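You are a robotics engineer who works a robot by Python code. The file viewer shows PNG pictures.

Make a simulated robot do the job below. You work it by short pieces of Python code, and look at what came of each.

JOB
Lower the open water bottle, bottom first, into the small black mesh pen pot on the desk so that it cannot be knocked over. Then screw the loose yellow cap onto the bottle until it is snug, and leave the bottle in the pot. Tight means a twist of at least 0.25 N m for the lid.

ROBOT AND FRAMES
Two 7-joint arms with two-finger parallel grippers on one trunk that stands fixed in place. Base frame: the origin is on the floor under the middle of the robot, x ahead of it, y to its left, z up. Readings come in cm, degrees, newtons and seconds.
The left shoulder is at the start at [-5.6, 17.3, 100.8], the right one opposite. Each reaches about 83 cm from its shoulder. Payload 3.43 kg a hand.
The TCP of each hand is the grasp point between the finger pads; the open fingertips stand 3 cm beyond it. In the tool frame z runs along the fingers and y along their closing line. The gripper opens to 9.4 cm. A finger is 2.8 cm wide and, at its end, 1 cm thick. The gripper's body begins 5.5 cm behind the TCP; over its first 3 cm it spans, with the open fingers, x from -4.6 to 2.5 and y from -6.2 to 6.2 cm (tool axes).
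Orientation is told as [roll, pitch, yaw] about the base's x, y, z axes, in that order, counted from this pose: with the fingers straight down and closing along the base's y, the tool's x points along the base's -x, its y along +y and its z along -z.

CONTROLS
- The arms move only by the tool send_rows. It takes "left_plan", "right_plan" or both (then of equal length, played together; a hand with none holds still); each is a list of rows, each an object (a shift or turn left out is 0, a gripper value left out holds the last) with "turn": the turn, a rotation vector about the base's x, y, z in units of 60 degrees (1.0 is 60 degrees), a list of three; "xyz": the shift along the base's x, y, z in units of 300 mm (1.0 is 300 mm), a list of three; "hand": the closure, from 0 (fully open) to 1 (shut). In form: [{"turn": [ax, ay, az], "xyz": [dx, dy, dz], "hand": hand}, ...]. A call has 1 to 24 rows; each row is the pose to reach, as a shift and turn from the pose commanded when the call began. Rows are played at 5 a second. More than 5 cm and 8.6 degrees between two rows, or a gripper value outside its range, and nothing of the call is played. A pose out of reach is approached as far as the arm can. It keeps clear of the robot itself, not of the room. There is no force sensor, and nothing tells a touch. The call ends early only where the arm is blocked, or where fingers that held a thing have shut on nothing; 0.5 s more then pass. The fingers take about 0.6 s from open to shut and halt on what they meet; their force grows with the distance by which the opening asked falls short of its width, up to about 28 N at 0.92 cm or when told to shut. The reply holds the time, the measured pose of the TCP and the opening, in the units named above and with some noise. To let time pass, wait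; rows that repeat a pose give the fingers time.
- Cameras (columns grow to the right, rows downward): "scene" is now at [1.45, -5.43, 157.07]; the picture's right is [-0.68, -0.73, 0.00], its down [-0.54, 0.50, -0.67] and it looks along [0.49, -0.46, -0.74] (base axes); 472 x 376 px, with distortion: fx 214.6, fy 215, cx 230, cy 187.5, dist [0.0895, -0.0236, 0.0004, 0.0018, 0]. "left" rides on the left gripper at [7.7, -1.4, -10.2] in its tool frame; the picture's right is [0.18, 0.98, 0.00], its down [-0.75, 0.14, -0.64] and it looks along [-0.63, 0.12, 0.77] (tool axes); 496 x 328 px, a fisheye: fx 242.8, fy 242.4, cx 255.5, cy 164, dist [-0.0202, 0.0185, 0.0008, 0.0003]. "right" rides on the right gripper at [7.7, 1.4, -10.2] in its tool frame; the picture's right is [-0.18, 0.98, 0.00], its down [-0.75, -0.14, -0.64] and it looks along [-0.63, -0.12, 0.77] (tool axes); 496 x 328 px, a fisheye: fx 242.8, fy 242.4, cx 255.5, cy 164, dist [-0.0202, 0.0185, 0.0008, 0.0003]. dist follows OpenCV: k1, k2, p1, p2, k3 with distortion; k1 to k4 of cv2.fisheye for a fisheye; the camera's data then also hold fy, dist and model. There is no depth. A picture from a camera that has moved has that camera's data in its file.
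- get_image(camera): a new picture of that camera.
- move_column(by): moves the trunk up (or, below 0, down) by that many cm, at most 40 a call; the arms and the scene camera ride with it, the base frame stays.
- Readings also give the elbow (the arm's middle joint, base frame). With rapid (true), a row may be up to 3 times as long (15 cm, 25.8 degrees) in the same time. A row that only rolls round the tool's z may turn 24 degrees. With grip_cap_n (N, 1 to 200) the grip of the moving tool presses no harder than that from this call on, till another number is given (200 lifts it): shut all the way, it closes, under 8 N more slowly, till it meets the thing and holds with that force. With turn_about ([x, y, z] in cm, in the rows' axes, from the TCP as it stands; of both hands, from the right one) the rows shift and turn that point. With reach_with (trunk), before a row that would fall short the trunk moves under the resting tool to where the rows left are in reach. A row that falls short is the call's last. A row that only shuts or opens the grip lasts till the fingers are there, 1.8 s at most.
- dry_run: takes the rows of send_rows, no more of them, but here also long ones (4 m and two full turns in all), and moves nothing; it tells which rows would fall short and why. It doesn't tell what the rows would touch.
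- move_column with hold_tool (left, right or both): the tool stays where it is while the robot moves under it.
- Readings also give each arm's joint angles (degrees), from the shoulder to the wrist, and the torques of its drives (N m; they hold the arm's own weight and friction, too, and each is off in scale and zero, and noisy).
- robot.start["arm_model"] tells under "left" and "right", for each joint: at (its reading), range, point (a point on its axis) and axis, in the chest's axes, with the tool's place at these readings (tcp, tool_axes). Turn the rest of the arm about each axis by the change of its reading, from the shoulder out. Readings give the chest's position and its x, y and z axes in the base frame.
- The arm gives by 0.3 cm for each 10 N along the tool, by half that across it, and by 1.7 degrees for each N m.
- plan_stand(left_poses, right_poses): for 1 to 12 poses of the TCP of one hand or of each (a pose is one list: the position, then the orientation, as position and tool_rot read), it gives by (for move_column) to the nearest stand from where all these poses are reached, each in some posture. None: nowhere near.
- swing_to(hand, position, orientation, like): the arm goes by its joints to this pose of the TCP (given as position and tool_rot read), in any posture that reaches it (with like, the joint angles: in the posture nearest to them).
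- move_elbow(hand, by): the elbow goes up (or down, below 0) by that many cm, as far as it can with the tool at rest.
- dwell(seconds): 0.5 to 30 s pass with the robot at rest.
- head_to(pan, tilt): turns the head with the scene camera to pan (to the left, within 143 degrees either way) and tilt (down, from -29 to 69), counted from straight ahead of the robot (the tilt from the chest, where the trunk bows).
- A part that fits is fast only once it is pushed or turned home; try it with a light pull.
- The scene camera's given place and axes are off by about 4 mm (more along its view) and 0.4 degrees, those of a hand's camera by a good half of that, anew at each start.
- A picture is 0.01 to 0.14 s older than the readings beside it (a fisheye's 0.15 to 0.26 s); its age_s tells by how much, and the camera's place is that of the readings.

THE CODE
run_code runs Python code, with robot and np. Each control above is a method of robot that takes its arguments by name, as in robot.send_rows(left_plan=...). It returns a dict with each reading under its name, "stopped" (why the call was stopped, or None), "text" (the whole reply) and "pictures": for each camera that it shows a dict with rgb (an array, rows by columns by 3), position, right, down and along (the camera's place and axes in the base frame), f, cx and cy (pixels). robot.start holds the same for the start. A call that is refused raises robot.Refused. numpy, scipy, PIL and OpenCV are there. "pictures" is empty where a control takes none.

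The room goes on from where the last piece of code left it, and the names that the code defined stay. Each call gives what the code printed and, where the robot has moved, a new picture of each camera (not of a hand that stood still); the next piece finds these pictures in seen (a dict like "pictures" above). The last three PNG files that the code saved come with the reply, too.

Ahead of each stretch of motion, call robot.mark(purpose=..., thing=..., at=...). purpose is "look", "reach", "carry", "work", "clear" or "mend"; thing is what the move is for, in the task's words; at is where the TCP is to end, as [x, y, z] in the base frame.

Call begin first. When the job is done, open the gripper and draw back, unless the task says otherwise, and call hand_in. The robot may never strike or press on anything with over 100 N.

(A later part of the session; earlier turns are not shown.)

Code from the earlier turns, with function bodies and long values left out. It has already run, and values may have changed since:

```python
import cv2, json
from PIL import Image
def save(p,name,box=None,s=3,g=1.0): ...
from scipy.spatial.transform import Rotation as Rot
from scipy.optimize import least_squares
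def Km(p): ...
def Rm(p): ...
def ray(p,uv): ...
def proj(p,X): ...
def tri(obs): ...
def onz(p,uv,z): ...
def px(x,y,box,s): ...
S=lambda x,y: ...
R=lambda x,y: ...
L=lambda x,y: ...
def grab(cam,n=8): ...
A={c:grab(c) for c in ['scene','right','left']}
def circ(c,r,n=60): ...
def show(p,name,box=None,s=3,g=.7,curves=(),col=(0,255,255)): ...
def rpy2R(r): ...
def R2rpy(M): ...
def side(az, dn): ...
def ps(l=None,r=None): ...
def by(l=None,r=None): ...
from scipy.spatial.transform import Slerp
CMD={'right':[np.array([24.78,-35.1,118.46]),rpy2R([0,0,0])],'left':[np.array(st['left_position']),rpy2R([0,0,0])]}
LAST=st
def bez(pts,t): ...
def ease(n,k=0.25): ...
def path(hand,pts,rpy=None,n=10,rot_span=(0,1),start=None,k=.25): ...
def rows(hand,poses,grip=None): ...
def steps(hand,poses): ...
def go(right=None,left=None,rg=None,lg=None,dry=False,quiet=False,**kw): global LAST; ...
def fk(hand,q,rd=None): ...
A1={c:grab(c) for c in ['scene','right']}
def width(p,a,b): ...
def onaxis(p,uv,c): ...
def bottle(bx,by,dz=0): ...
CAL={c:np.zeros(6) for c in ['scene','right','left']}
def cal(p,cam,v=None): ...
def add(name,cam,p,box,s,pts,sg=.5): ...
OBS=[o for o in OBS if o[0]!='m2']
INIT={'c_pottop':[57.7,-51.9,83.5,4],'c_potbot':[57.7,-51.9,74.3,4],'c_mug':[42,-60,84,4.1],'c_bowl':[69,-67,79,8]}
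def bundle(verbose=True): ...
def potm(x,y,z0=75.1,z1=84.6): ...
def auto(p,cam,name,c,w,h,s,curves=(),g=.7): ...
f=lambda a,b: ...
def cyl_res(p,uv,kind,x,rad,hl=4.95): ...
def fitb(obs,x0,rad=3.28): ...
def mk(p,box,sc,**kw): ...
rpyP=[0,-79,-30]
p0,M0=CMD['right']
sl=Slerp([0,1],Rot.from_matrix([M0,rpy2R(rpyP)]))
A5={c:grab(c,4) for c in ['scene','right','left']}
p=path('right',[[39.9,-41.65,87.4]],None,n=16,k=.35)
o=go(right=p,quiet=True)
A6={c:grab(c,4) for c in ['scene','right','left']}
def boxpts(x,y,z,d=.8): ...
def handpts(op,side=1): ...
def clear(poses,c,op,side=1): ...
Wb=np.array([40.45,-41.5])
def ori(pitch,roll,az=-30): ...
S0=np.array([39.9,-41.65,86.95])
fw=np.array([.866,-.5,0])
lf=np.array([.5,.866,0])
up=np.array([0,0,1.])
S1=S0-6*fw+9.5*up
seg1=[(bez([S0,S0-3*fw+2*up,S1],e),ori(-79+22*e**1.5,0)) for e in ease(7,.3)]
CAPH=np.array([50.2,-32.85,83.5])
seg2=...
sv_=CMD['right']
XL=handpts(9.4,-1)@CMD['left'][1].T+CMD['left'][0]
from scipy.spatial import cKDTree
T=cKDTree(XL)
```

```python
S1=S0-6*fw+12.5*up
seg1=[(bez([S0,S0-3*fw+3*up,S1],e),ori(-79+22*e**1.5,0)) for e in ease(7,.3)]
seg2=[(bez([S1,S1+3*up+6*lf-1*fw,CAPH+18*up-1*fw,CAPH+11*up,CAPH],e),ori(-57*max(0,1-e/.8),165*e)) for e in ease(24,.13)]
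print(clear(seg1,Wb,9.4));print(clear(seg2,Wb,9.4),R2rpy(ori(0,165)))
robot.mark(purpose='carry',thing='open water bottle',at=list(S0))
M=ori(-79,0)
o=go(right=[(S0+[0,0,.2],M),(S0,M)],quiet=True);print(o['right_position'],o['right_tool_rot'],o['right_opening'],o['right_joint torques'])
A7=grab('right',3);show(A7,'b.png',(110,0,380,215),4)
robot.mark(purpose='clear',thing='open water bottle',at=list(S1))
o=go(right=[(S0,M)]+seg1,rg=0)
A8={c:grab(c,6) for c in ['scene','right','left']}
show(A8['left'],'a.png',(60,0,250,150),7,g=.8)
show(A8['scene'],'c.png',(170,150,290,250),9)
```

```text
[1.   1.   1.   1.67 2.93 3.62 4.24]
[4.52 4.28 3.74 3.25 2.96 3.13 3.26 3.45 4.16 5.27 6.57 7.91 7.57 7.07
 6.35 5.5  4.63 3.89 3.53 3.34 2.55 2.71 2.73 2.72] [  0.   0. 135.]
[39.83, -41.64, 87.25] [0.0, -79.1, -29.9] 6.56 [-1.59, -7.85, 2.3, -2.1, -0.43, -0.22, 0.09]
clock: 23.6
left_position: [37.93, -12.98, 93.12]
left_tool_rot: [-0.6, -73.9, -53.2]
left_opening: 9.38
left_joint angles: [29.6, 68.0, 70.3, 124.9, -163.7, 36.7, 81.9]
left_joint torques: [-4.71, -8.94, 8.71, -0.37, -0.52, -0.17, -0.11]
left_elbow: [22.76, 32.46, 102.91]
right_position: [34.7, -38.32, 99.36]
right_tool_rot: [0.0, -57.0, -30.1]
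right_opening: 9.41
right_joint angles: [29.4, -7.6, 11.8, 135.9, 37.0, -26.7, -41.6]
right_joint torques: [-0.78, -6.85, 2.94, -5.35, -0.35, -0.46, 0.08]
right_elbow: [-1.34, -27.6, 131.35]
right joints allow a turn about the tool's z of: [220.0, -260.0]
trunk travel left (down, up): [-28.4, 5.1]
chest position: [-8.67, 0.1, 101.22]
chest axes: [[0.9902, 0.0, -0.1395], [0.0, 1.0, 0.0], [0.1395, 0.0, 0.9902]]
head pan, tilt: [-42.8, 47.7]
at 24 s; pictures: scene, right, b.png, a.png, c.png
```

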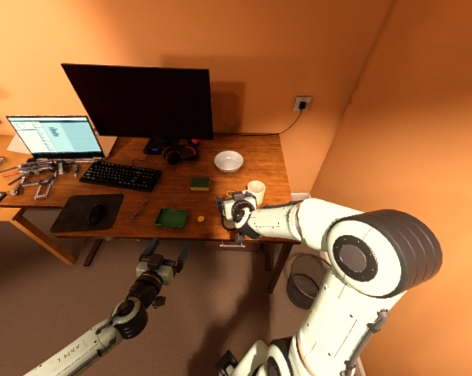

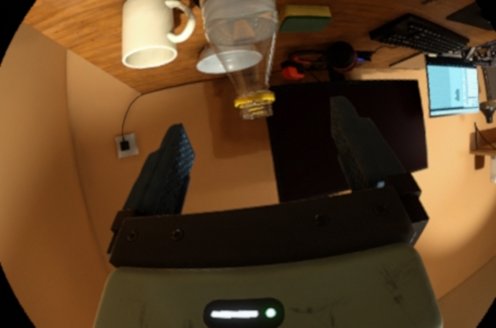

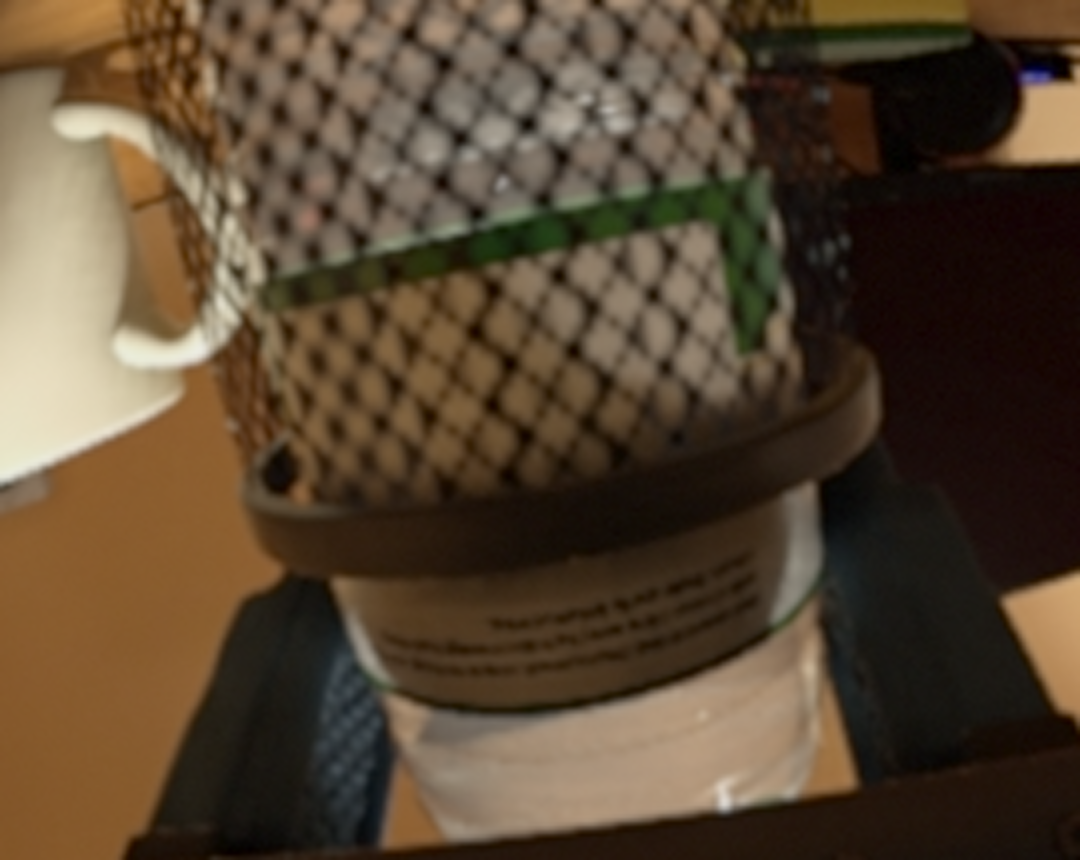

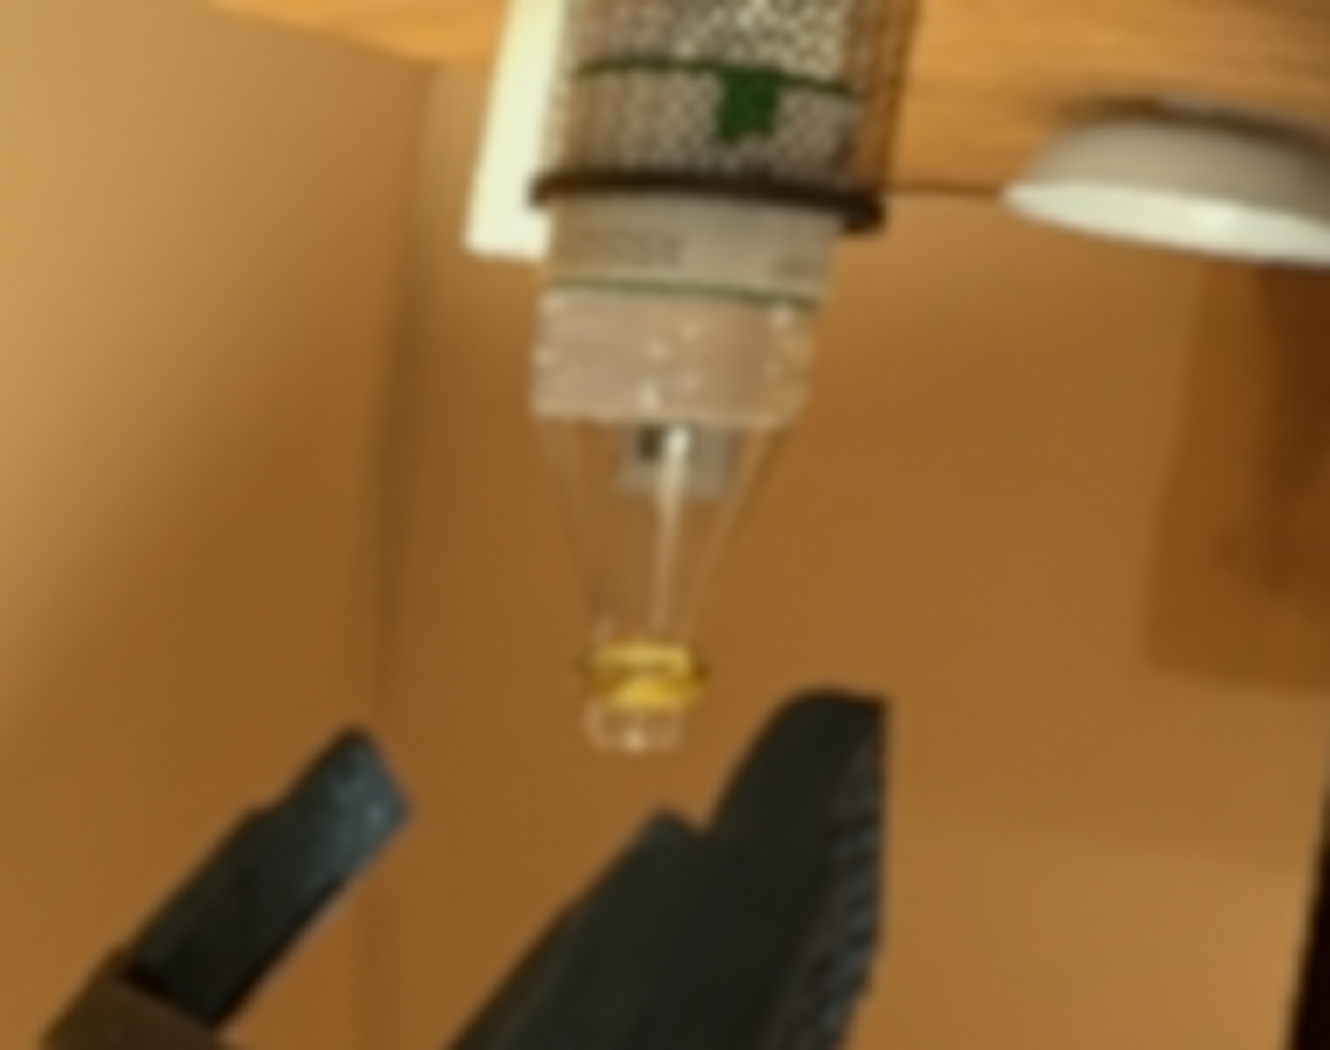

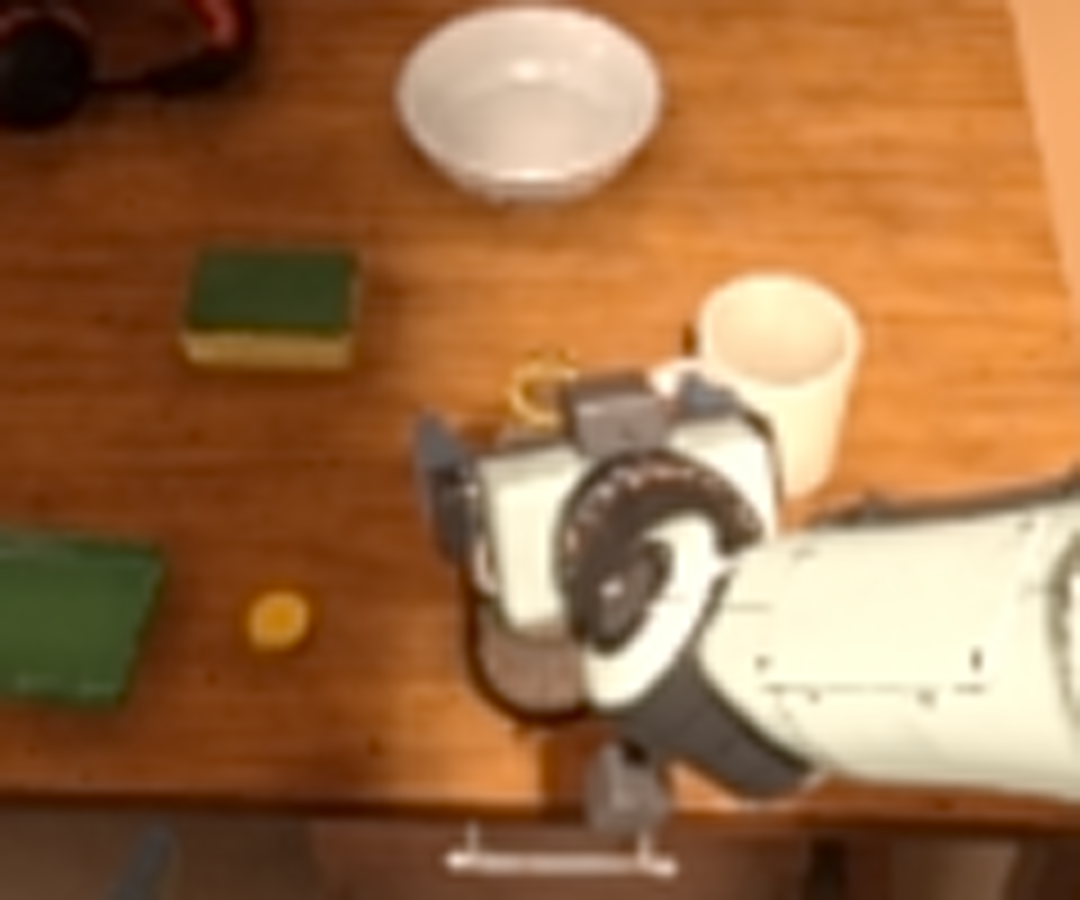

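```python
show(A8['right'],'a.png',(220,75,290,130),15)
robot.mark(purpose='reach',thing='yellow cap',at=[50.2,-32.85,78.1])
o=go(right=seg2,rg=[0]*12+list(np.linspace(.04,.38,9))+[.38]*3)
A9={c:grab(c,6) for c in ['scene','right','left']}
show(A9['right'],'b.png',None,2.5)
show(A9['scene'],'c.png',(170,150,290,250),9)
```

```text
clock: 31.5
left_position: [37.94, -12.98, 93.13]
left_tool_rot: [-0.5, -73.9, -53.2]
left_opening: 9.38
left_joint angles: [29.6, 68.0, 70.3, 124.9, -163.7, 36.6, 81.9]
left_joint torques: [-4.28, -8.61, 8.61, -0.23, -0.54, -0.18, -0.09]
left_elbow: [22.96, 32.42, 102.87]
right_position: [50.26, -32.76, 83.45]
right_tool_rot: [0.1, -0.2, 134.9]
right_opening: 5.82
right_joint angles: [36.5, 60.9, 65.6, 56.3, -74.0, 85.1, -122.2]
right_joint torques: [-3.59, -13.58, 7.78, -2.5, -0.19, -0.07, 0.06]
right_elbow: [20.57, -36.12, 105.76]
right joints allow a turn about the tool's z of: [300.0, -50.0]
trunk travel left (down, up): [-28.4, 5.1]
chest position: [-8.67, 0.1, 101.21]
chest axes: [[0.9902, 0.0, -0.1395], [0.0, 1.0, 0.0], [0.1395, 0.0, 0.9902]]
head pan, tilt: [-42.8, 47.7]
at 31 s; pictures: scene, right, a.png, b.png, c.png
```

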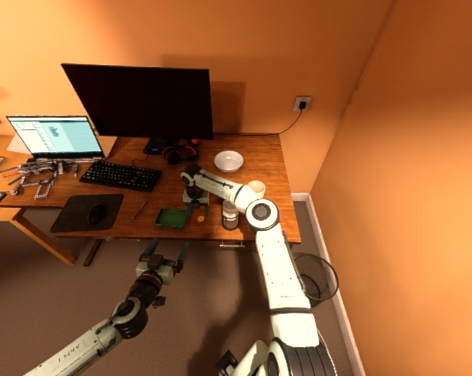

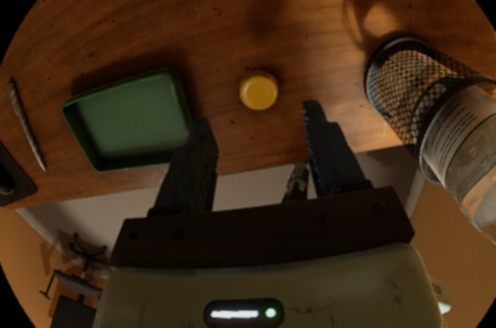

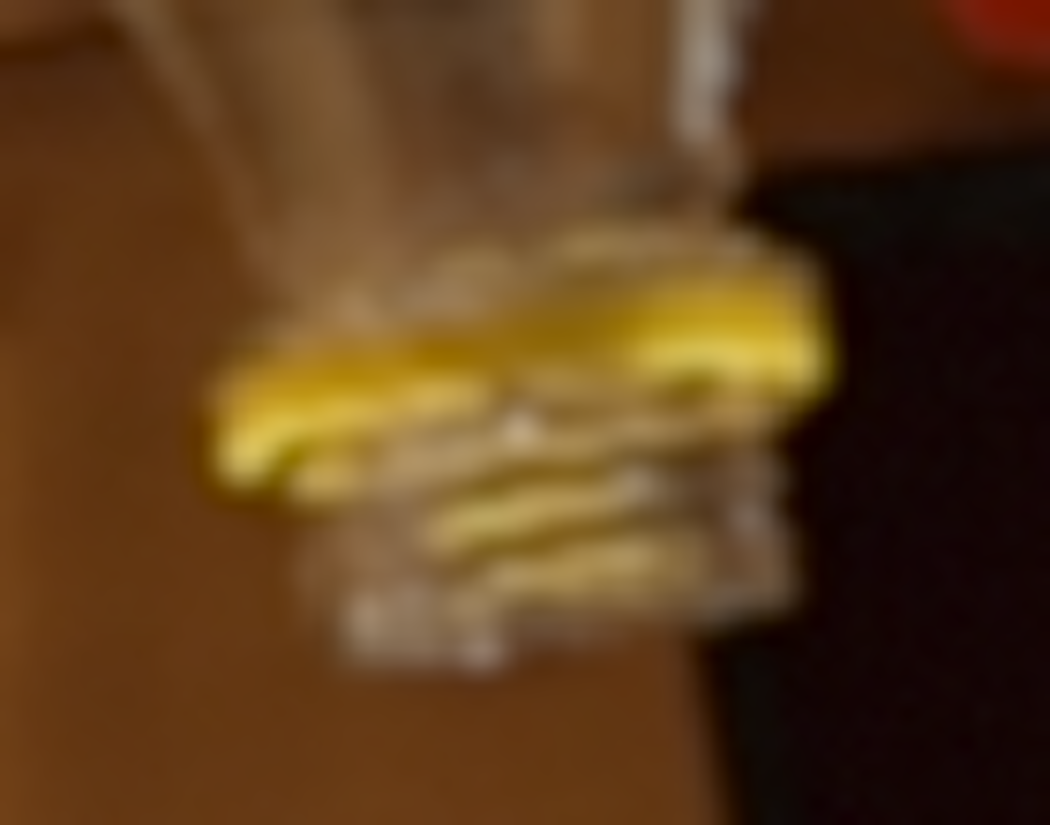

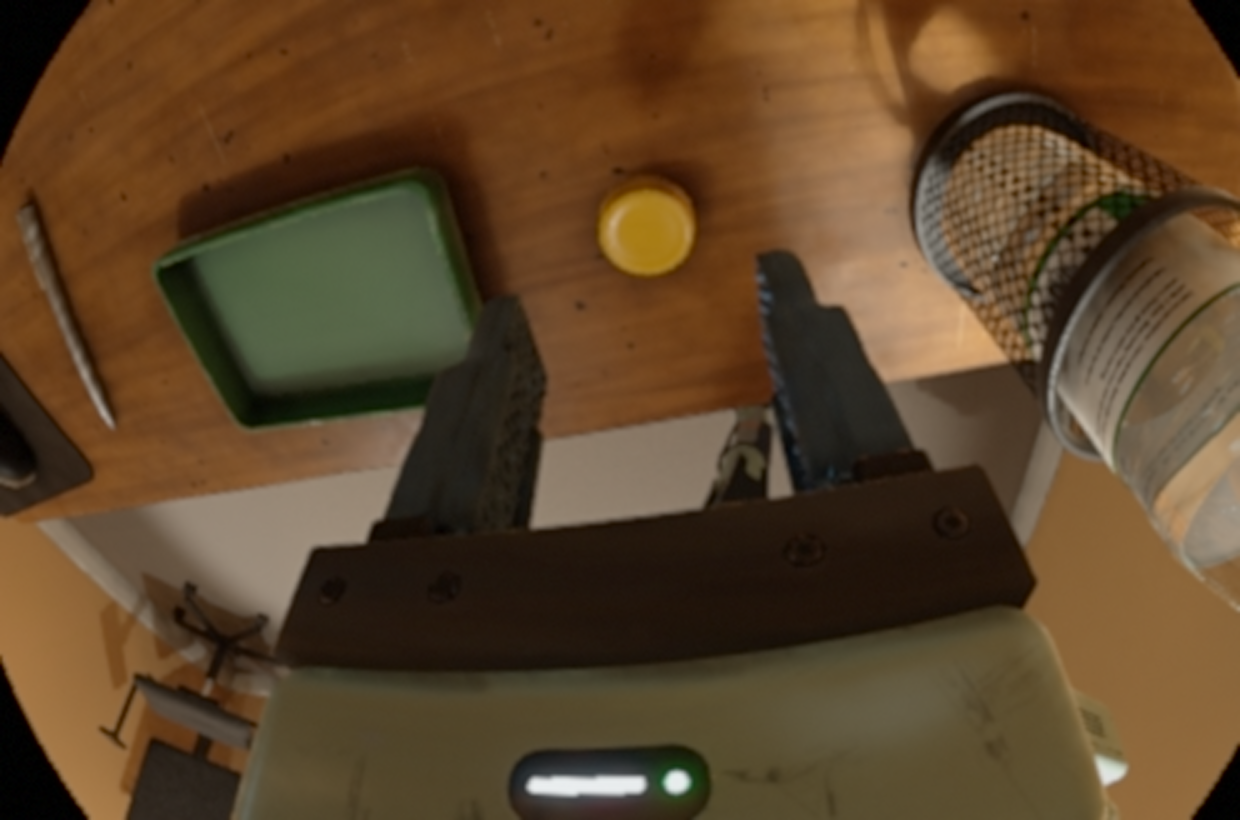

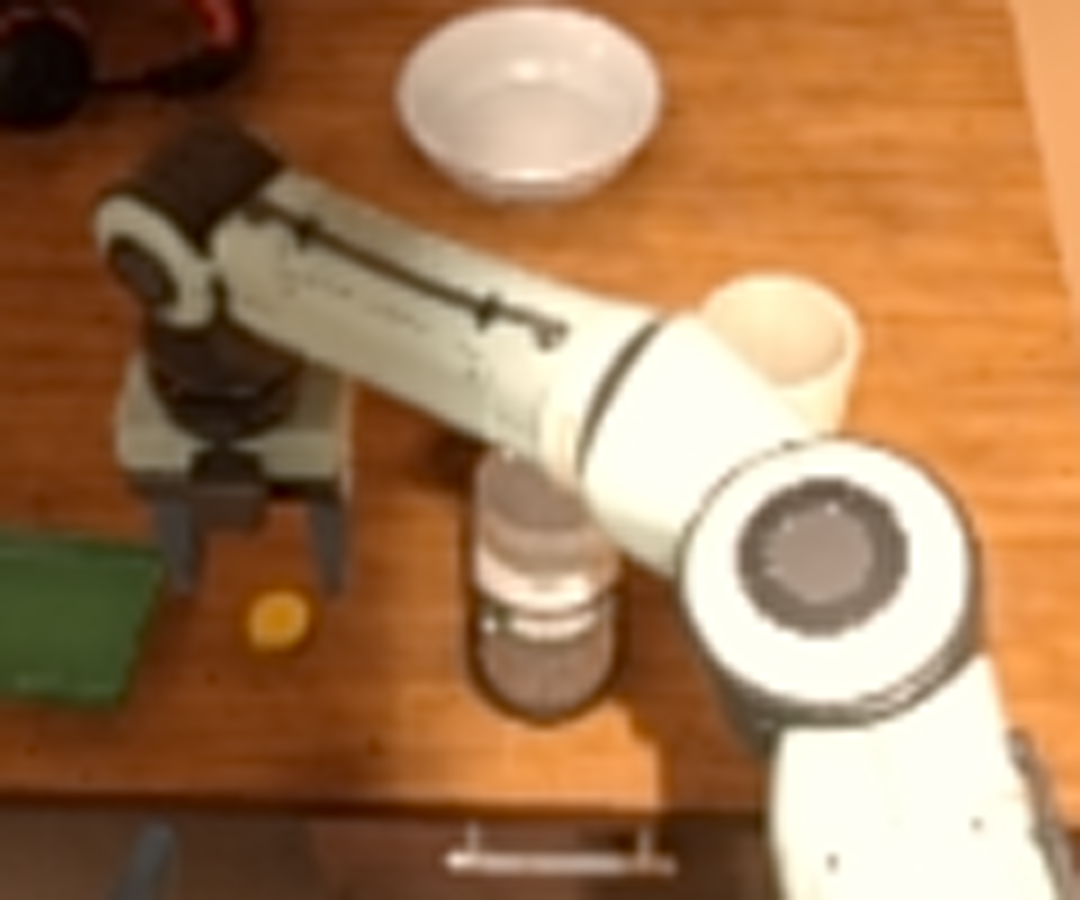

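```python
print(fk('right',LAST['right_joint angles'])[2])
show(A9['right'],'a.png',(225,55,295,130),13)
show(A9['left'],'b.png',(0,0,330,230),4)
show(A9['scene'],'c.png',(150,200,250,250),13,g=.8)
r9=cal(A9['right'],'right');s9=cal(A9['scene'],'scene')
print(tri([(r9,px(646,232,(0,0),2.5)),(s9,px(192,884,(185,145),12))]))
```

```text
[[ -7.77 -11.82  86.09]
 [ -5.7  -17.24 100.79]
 [  1.4  -23.58 102.51]
 [ 20.38 -35.88 105.72]
 [ 30.47 -37.12 105.84]
 [ 50.14 -32.69 104.04]
 [ 50.11 -32.69  97.04]]
(array([ 50.26, -33.05,  75.85]), [array([-1.1,  0.3]), array([0.2, 0. ])])
at 31 s; pictures: a.png, b.png, c.png
```

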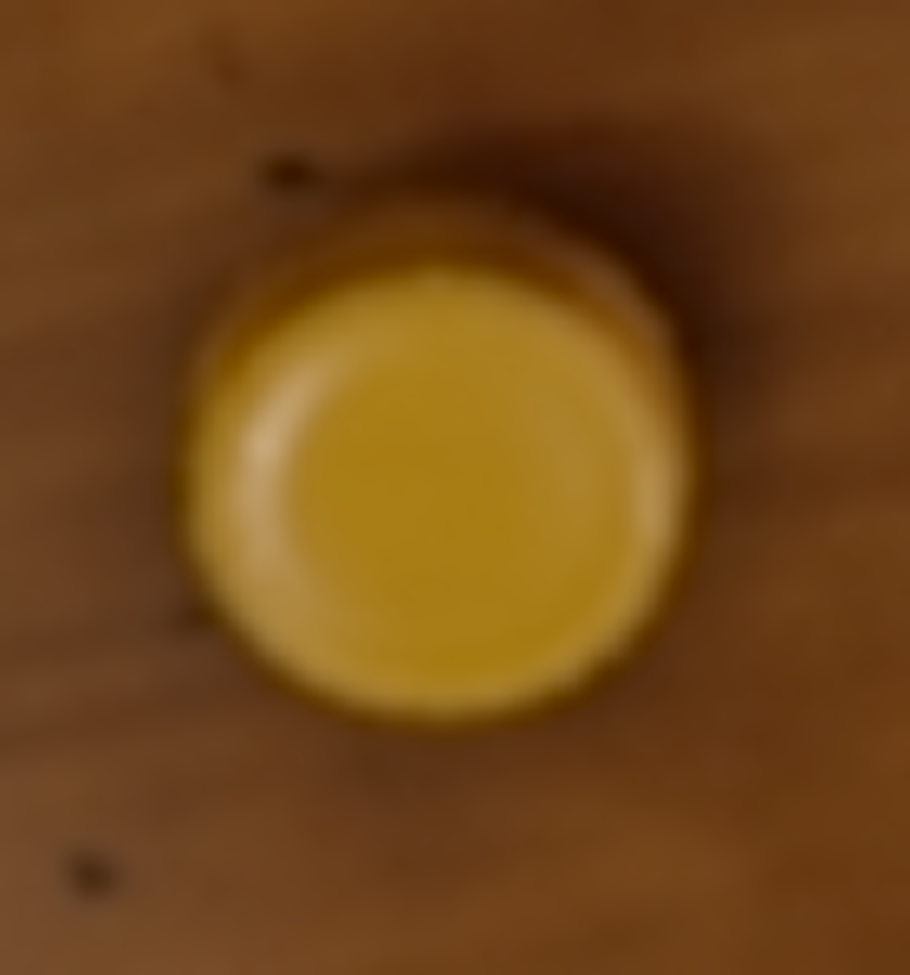

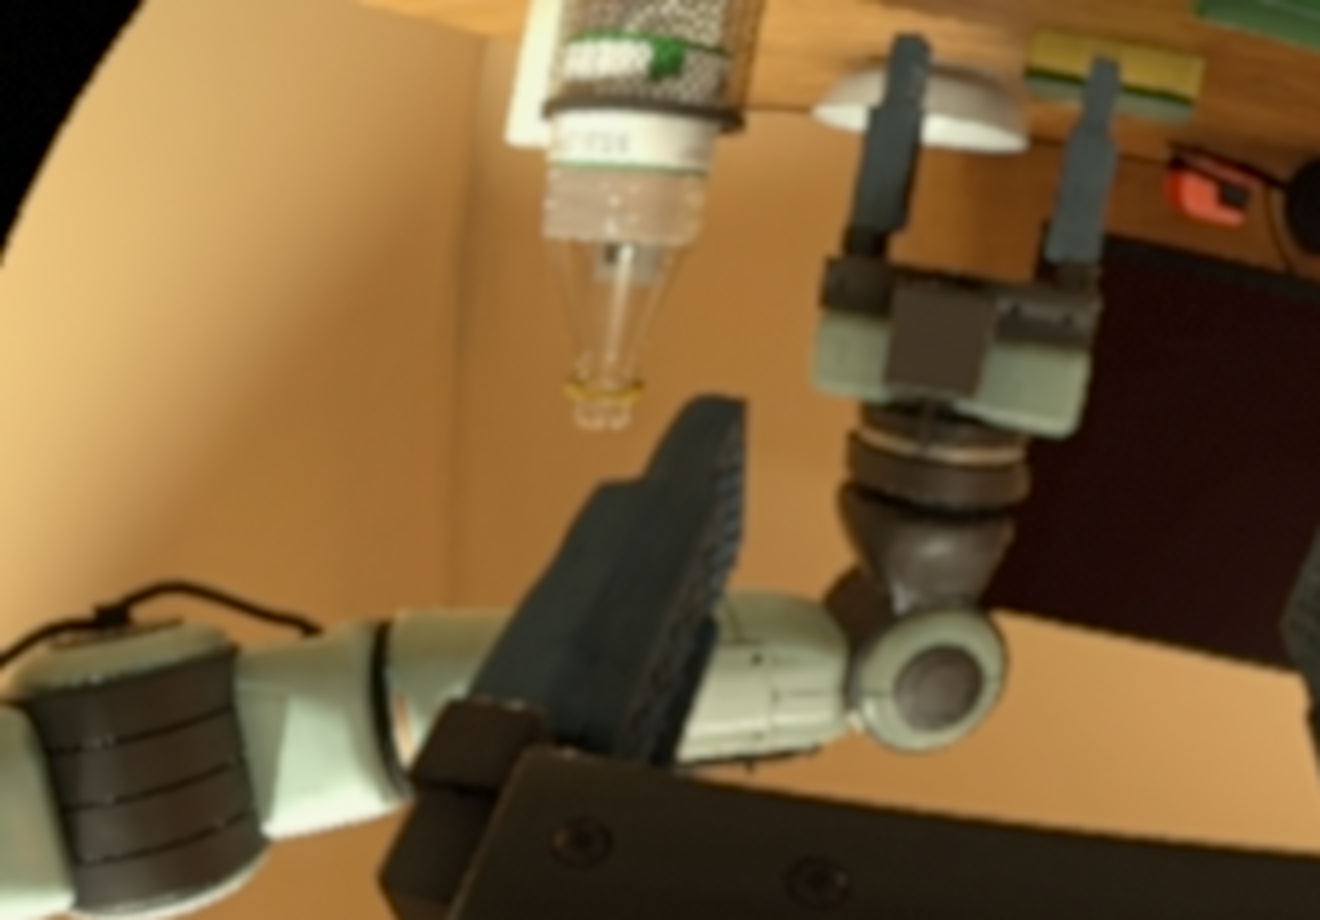

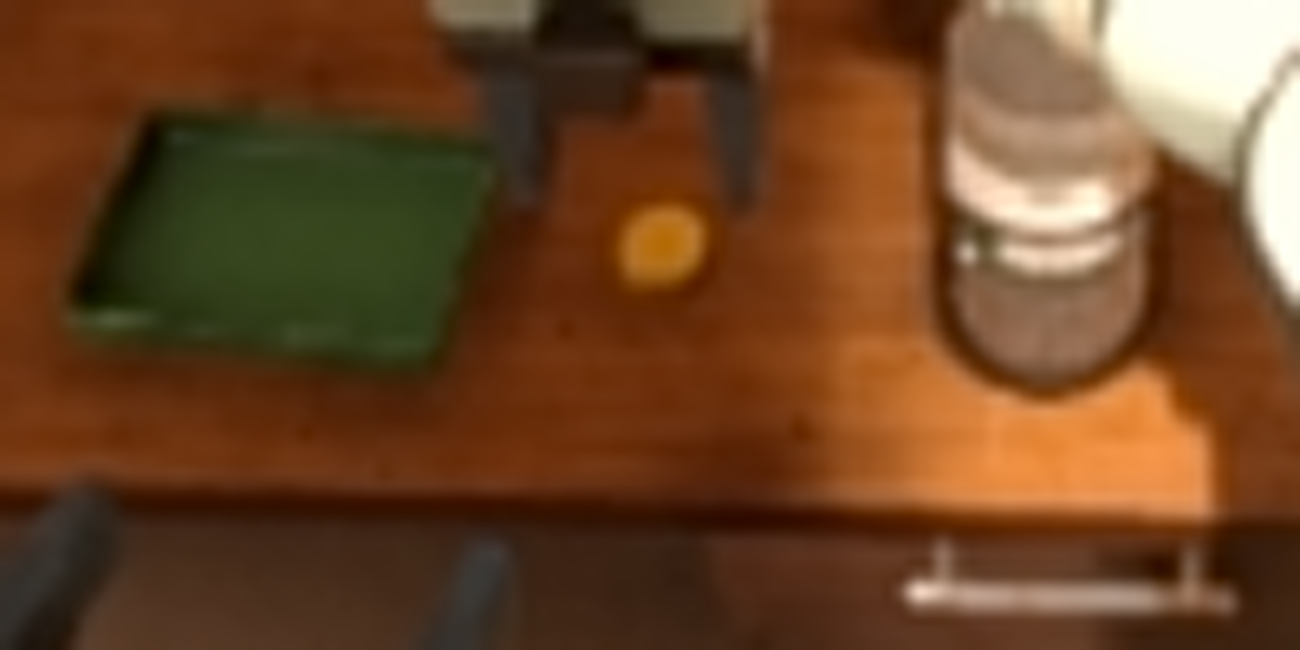

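```python
def ortho(p,z,x=(36,72),y=(-54,-14),d=.06):
    xs=np.arange(*x,d);ys=np.arange(*y,d);X,Y=np.meshgrid(xs,ys)
    u=proj(p,np.c_[X.ravel(),Y.ravel(),np.full(X.size,z)]).astype(np.float32)
    return cv2.remap(p['rgb'].astype(np.float32),u[:,0].reshape(X.shape),u[:,1].reshape(X.shape),cv2.INTER_CUBIC)
def hp(im):
    g=np.log(np.clip(im.sum(2),10,None));g=cv2.GaussianBlur(g,(0,0),1.5)-cv2.GaussianBlur(g,(0,0),14);return np.clip(128+g*900,0,255).astype(np.uint8)
sA=dict(A1['scene']);
ims=[hp(ortho(q,74.8)) for q in (r9,cal(A['right'],'right'),cal(A['left'],'left'),cal(A1['scene'],'scene'))]
Image.fromarray(np.vstack([np.hstack(ims[:2]),np.hstack(ims[2:])])).save('a.png')
l9=cal(A9['left'],'left')
Mr=rpy2R(LAST['right_tool_rot']);pr_=np.array(LAST['right_position'])
tips=[pr_+Mr@np.array([x,y,3]) for x in (-1.2,1.2) for y in (-2.91,2.91)]
show(l9,'b.png',(195,0,295,70),10,curves=[np.array(tips)])
show(r9,'c.png',(170,80,350,180),6,curves=[np.array(tips)])
```

```text
at 31 s; pictures: a.png, b.png, c.png
```

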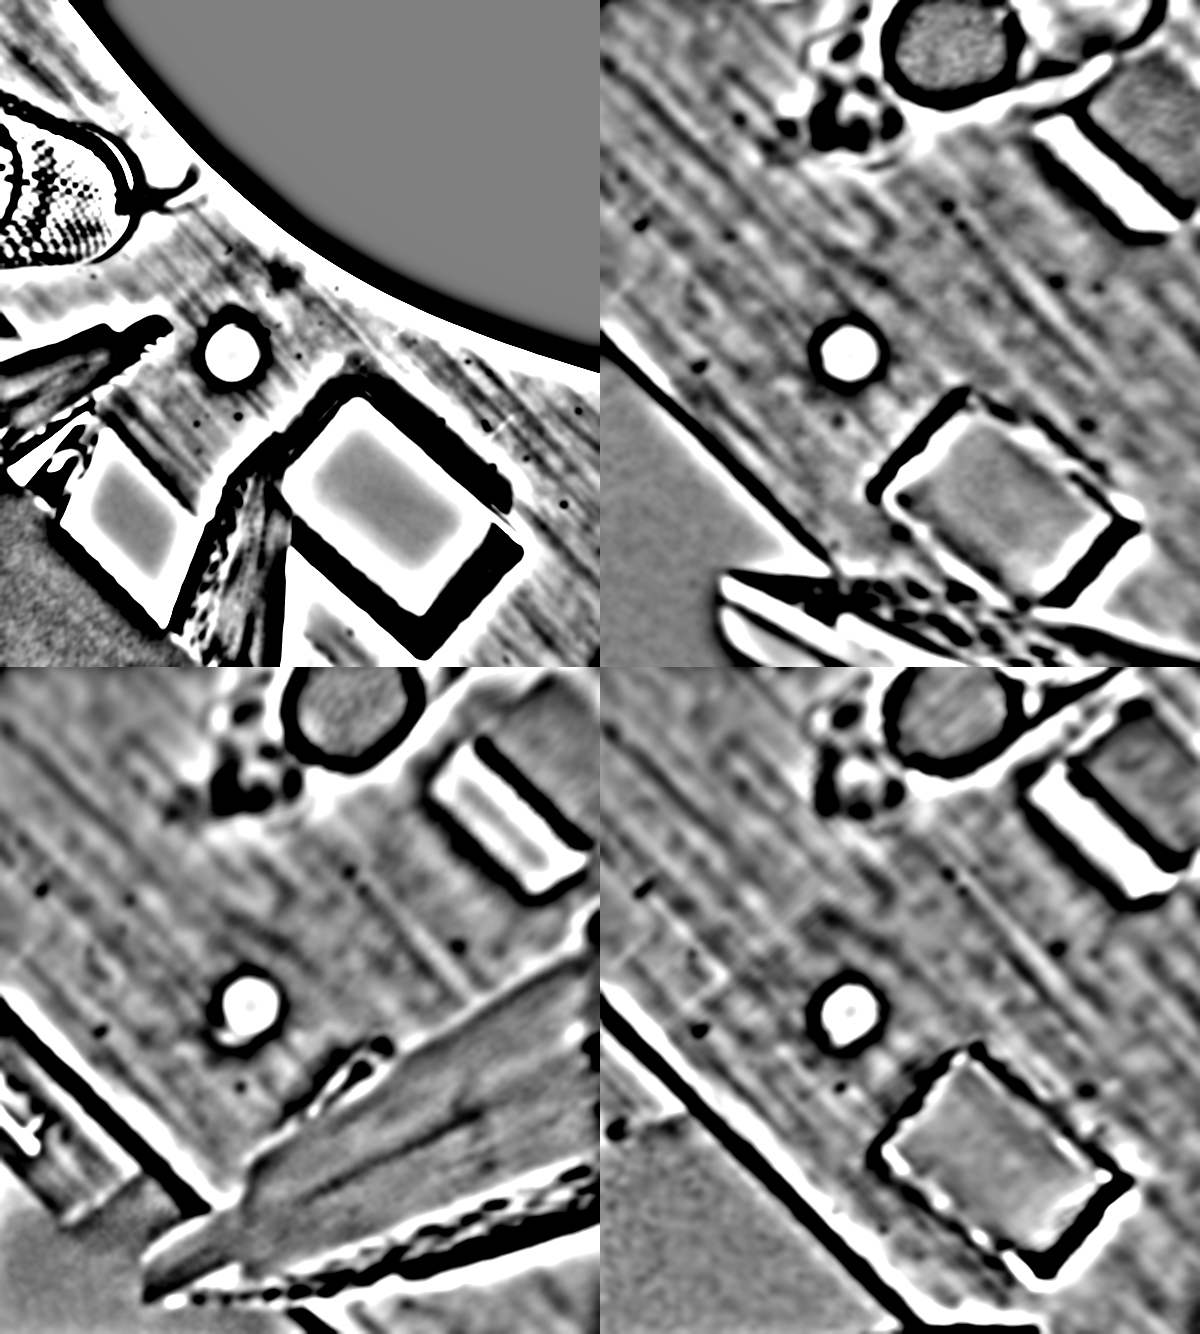

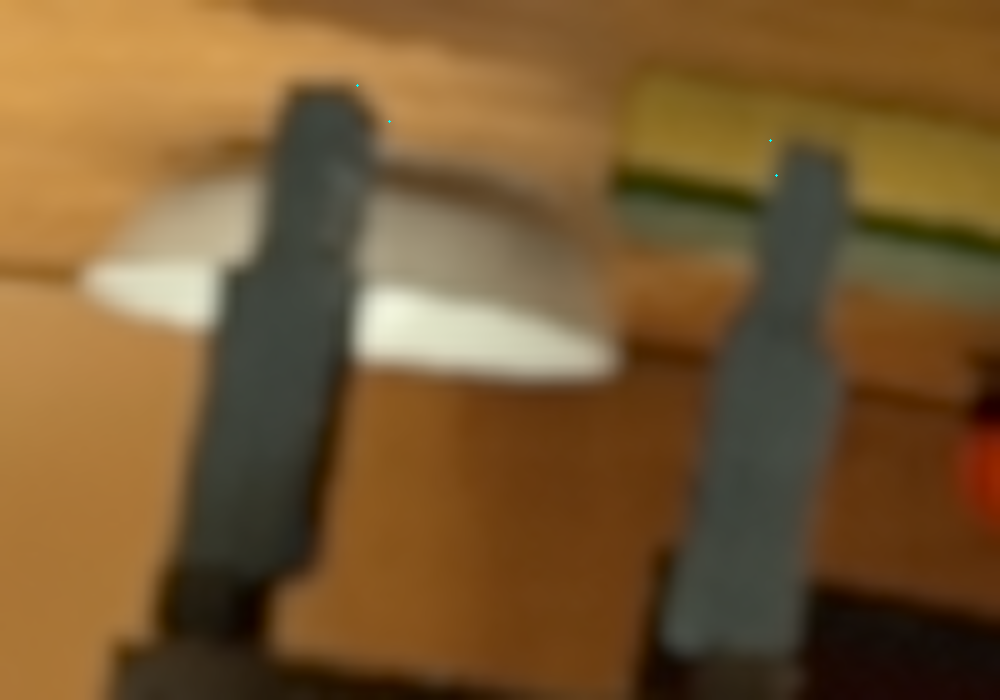

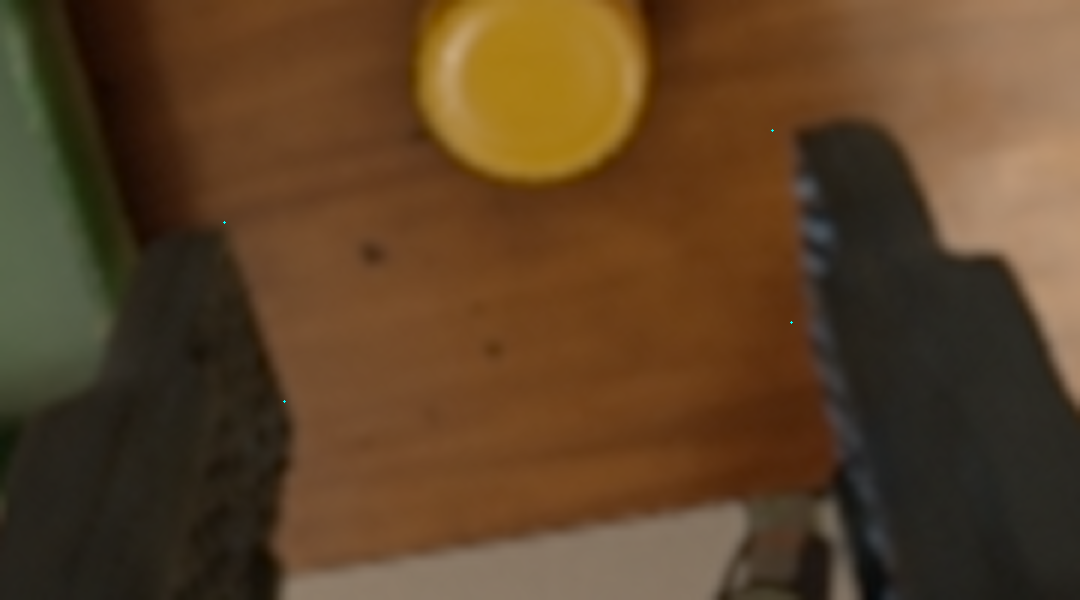

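```python
views=[('right',A9['right']),('right',A['right']),('left',A['left']),('scene',A1['scene'])]
def addo(name,lst):
    for k,x,y in lst:
        im=ims[k].astype(float);x-=600*(k%2);y-=667*(k//2)
        c,p=views[k];uv=proj(cal(p,c),[36+x*.06,-54+y*.06,74.8])[0];OBS.append((name,c,p,uv,.5 if k else .9))
addo('d1',[(0,238,416),(1,838,421),(2,240,1087),(3,841,1087)])
addo('d2',[(1,700,366),(2,100,1031),(3,700,1029)])
addo('d3',[(1,948,207),(2,349,872),(3,948,873)])
addo('d4',[(1,1056,282),(2,458,946),(3,1057,947)])
addo('d5',[(0,486,426),(1,1087,425),(3,1086,1091)])
OBS=[o for o in OBS if o[0]!='cap' and o[0]!='c_potbot']
TIP=[(px(220,230,(170,80),6),5.82,1,-1),(px(795,131,(170,80),6),5.82,1,1),(px(294,428,(170,80),6),5.82,-1,-1),
     (px(455,310,(0,0),2.5),9.41,1,-1),(px(828,244,(0,0),2.5),9.41,1,1),(px(487,385,(0,0),2.5),9.41,-1,-1)]
R9=(pr_.copy(),Mr.copy())
import inspect
def bundle2():
    names=list(dict.fromkeys(o[0] for o in OBS));x0=[1.3,0,3];ix={}
    for n in names:
        if n not in INIT: INIT[n]=list(tri([(o[2],o[3]) for o in OBS if o[0]==n])[0])
        ix[n]=slice(18+len(x0),18+len(x0)+len(INIT[n]));x0+=list(INIT[n])
    cams=['scene','right','left'];sg=np.array([.4,.4,.7,.4,.4,.4]+[.22,.22,.4,.22,.22,.22]*2)
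    grp={}
    for o in OBS: grp.setdefault((o[0],o[1],id(o[2])),[]).append(o)
    def res(x,det=False):
        out=[x[:18]/sg,(x[18:21]-[1.3,0,3])/[.15,.1,.05]];D={}
        p=cal(A9['right'],'right',x[6:12])
        r=np.array([proj(p,R9[0]+R9[1]@np.array([a*x[18],b*(op/2+x[19]),x[20]]))[0]-uv for uv,op,a,b in TIP]).ravel();out.append(r/1.0);D['tip']=r
        for (n,c,_),g in grp.items():
            k=cams.index(c);p=cal(g[0][2],c,x[6*k:6*k+6]);v=x[ix[n]];uv=np.array([o[3] for o in g]);s=np.array([o[4] for o in g])
            if n.startswith('c_'):
                u=proj(p,circ(v[:3],v[3],181));a=u[:-1];d=u[1:]-a
                w=uv[:,None]-a[None];t=np.clip((w*d).sum(2)/(d*d).sum(1),0,1);e=w-t[...,None]*d
                j=np.linalg.norm(e,axis=2).argmin(1);ee=e[np.arange(len(j)),j]
                r=np.linalg.norm(ee,axis=1)*np.sign(ee[:,0]*d[j,1]-ee[:,1]*d[j,0]);out.append(r/s)
            else:
                r=(proj(p,v)-uv);out.append((r/s[:,None]).ravel())
            D[(n,c,_%1000)]=r.ravel()
        return D if det else np.concatenate(out)
    s=least_squares(res,np.r_[np.concatenate([CAL[c] for c in cams]),x0],loss='soft_l1',f_scale=2)
    sd=np.sqrt(np.diag(np.linalg.pinv(s.jac.T@s.jac)))
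    for k,c in enumerate(cams): CAL[c]=s.x[6*k:6*k+6];print(c,CAL[c],sd[6*k:6*k+6])
    print('tip',s.x[18:21])
    for n in names: INIT[n]=list(s.x[ix[n]]);print(n,s.x[ix[n]],sd[ix[n]])
    print('cost',s.cost,len(s.fun),len(s.x))
    for k,v in res(s.x,True).items():
        if np.abs(v).max()>1: print('big',k,v)
add('ringW','right',A8['right'],(220,75),15,[(522,385)],1.0);add('ringW','left',A8['left'],(60,0),7,[(643,679)])
bundle2()
r9=cal(A9['right'],'right')
top=[px(x,y,(225,55),13) for x,y in [(184,495),(215,610),(300,695),(440,727),(580,692),(670,600),(697,480)]]
bot=[px(x,y,(225,55),13) for x,y in [(440,193),(560,222),(650,300),(300,240),(215,330)]]
def fitc(p,uvs,z):
    X=np.array([onz(p,u,z)[:2] for u in uvs]);s=least_squares(lambda v:np.linalg.norm(X-v[:2],axis=1)-v[2],[*X.mean(0),1.5]);return s.x
print('cap top',fitc(r9,top,75.85),'bot',fitc(r9,bot,74.8))
r8=cal(A8['right'],'right')
for x,y in [(215,490),(830,392),(210,400),(820,275),(345,668),(798,605),(300,570)]: print((x,y),onaxis(r8,px(x,y,(220,75),15),INIT['ringW'][:2]))
```

```text
scene [-0.06  0.2   0.37 -0.23  0.16 -0.18] [0.33 0.33 0.32 0.19 0.18 0.17]
right [-0.04 -0.27 -0.32 -0.14  0.08  0.17] [0.04 0.05 0.09 0.09 0.09 0.14]
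left [-0.03 -0.03 -0.69  0.22  0.    0.18] [0.14 0.14 0.15 0.14 0.13 0.09]
tip [1.32 0.09 2.99]
c_pottop [ 56.53 -51.23  84.26   3.85] [0.13 0.12 0.11 0.05]
c_mug [ 41.67 -59.22  84.34   4.03] [0.09 0.1  0.05 0.06]
c_bowl [ 68.4  -66.72  79.33   8.16] [0.23 0.24 0.15 0.08]
m1 [ 38.39 -40.69  74.8 ] [0.16 0.17 0.34]
sp1 [ 65.69 -50.65  78.01] [0.4  0.27 0.4 ]
sp2 [ 72.49 -44.69  77.57] [0.34 0.21 0.29]
sp3 [ 68.08 -40.27  77.68] [0.3  0.18 0.26]
ring [ 35.25 -71.55  94.61] [0.09 0.11 0.08]
corner [ 13.75 -55.91  76.79] [0.16 0.63 1.31]
mon [ 83.29 -68.4   84.23] [0.51 0.52 0.24]
montop [ 83.38 -68.58 119.85] [0.33 0.21 0.22]
mon2 [127.4  -23.14 119.68] [0.73 0.28 0.26]
d1 [ 50.42 -28.91  74.53] [0.07 0.08 0.15]
d2 [ 41.94 -32.2   74.75] [0.18 0.14 0.34]
d3 [ 56.84 -41.71  74.76] [0.3  0.2  0.38]
d4 [ 63.3  -37.22  74.84] [0.36 0.19 0.4 ]
d5 [ 65.13 -28.6   74.92] [0.2  0.15 0.29]
ringW [ 40.09 -41.64  95.14] [0.15 0.16 0.08]
cost 34.833825774294986 189 78
big ('c_pottop', 'left', 912) [ 0.15  0.11  0.55  0.33  1.03 -0.47]
big ('c_mug', 'right', 608) [1.58 0.48 2.07]
big ('mon', 'left', 912) [-0.33 -1.03]
big ('sp2', 'left', 128) [-0.29 -1.16]
big ('sp3', 'left', 128) [-1.48 -0.55]
cap top [ 50.34 -33.1    1.57] bot [ 50.38 -33.21   1.57]
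(215, 490) (np.float64(95.49), np.float64(1.68))
(830, 392) (np.float64(95.5), np.float64(1.63))
(210, 400) (np.float64(95.01), np.float64(1.63))
(820, 275) (np.float64(94.86), np.float64(1.69))
(345, 668) (np.float64(96.55), np.float64(1.15))
(798, 605) (np.float64(96.6), np.float64(1.28))
(300, 570) (np.float64(95.99), np.float64(1.3))
at 31 s; pictures: none, as the robot has not moved
```

```python
CG=np.array([50.33,-33.17,77.97])
robot.mark(purpose='reach',thing='yellow cap',at=list(CG))
p=path('right',[CG+[0,0,2.5],CG],None,n=6,k=.35)
o=go(right=p,quiet=True);print(o['right_position'],o['right_tool_rot'],o['right_opening'],o['right_joint torques'],o['right_elbow'])
A10=grab('right',4)
show(cal(A10,'right'),'a.png',(170,80,350,200),6,curves=[circ((50.35,-33.15,74.65),1.575),circ((50.35,-33.15,75.95),1.575)])
if abs(o['right_position'][2]-77.9)<.2 and not o['stopped']:
    o=go(right=[p[-1]],rg=1,grip_cap_n=22,quiet=True);print(o['right_position'],o['right_tool_rot'],o['right_opening'],o['right_joint torques'],o['right_elbow'],o['right_joint angles'])
A11={c:grab(c,6) for c in ['scene','right','left']};G11=dict(LAST)
show(A11['right'],'b.png',(210,90,320,190),9)
show(A11['left'],'c.png',(0,0,330,230),4)
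```

```text
[50.52, -33.03, 77.97] [-0.1, -0.1, 134.9] 5.77 [-2.86, -13.07, 6.06, -2.22, -0.32, 0.11, 0.08] [21.05, -36.28, 102.39]
[50.47, -33.07, 77.96] [0.0, 0.0, 134.9] 3.07 [-3.41, -13.01, 6.77, -2.05, -0.14, 0.0, 0.1] [21.28, -36.21, 102.55] [37.4, 66.5, 64.5, 55.4, -77.7, 80.6, -122.6]
at 35 s; pictures: scene, right, a.png, b.png, c.png
```

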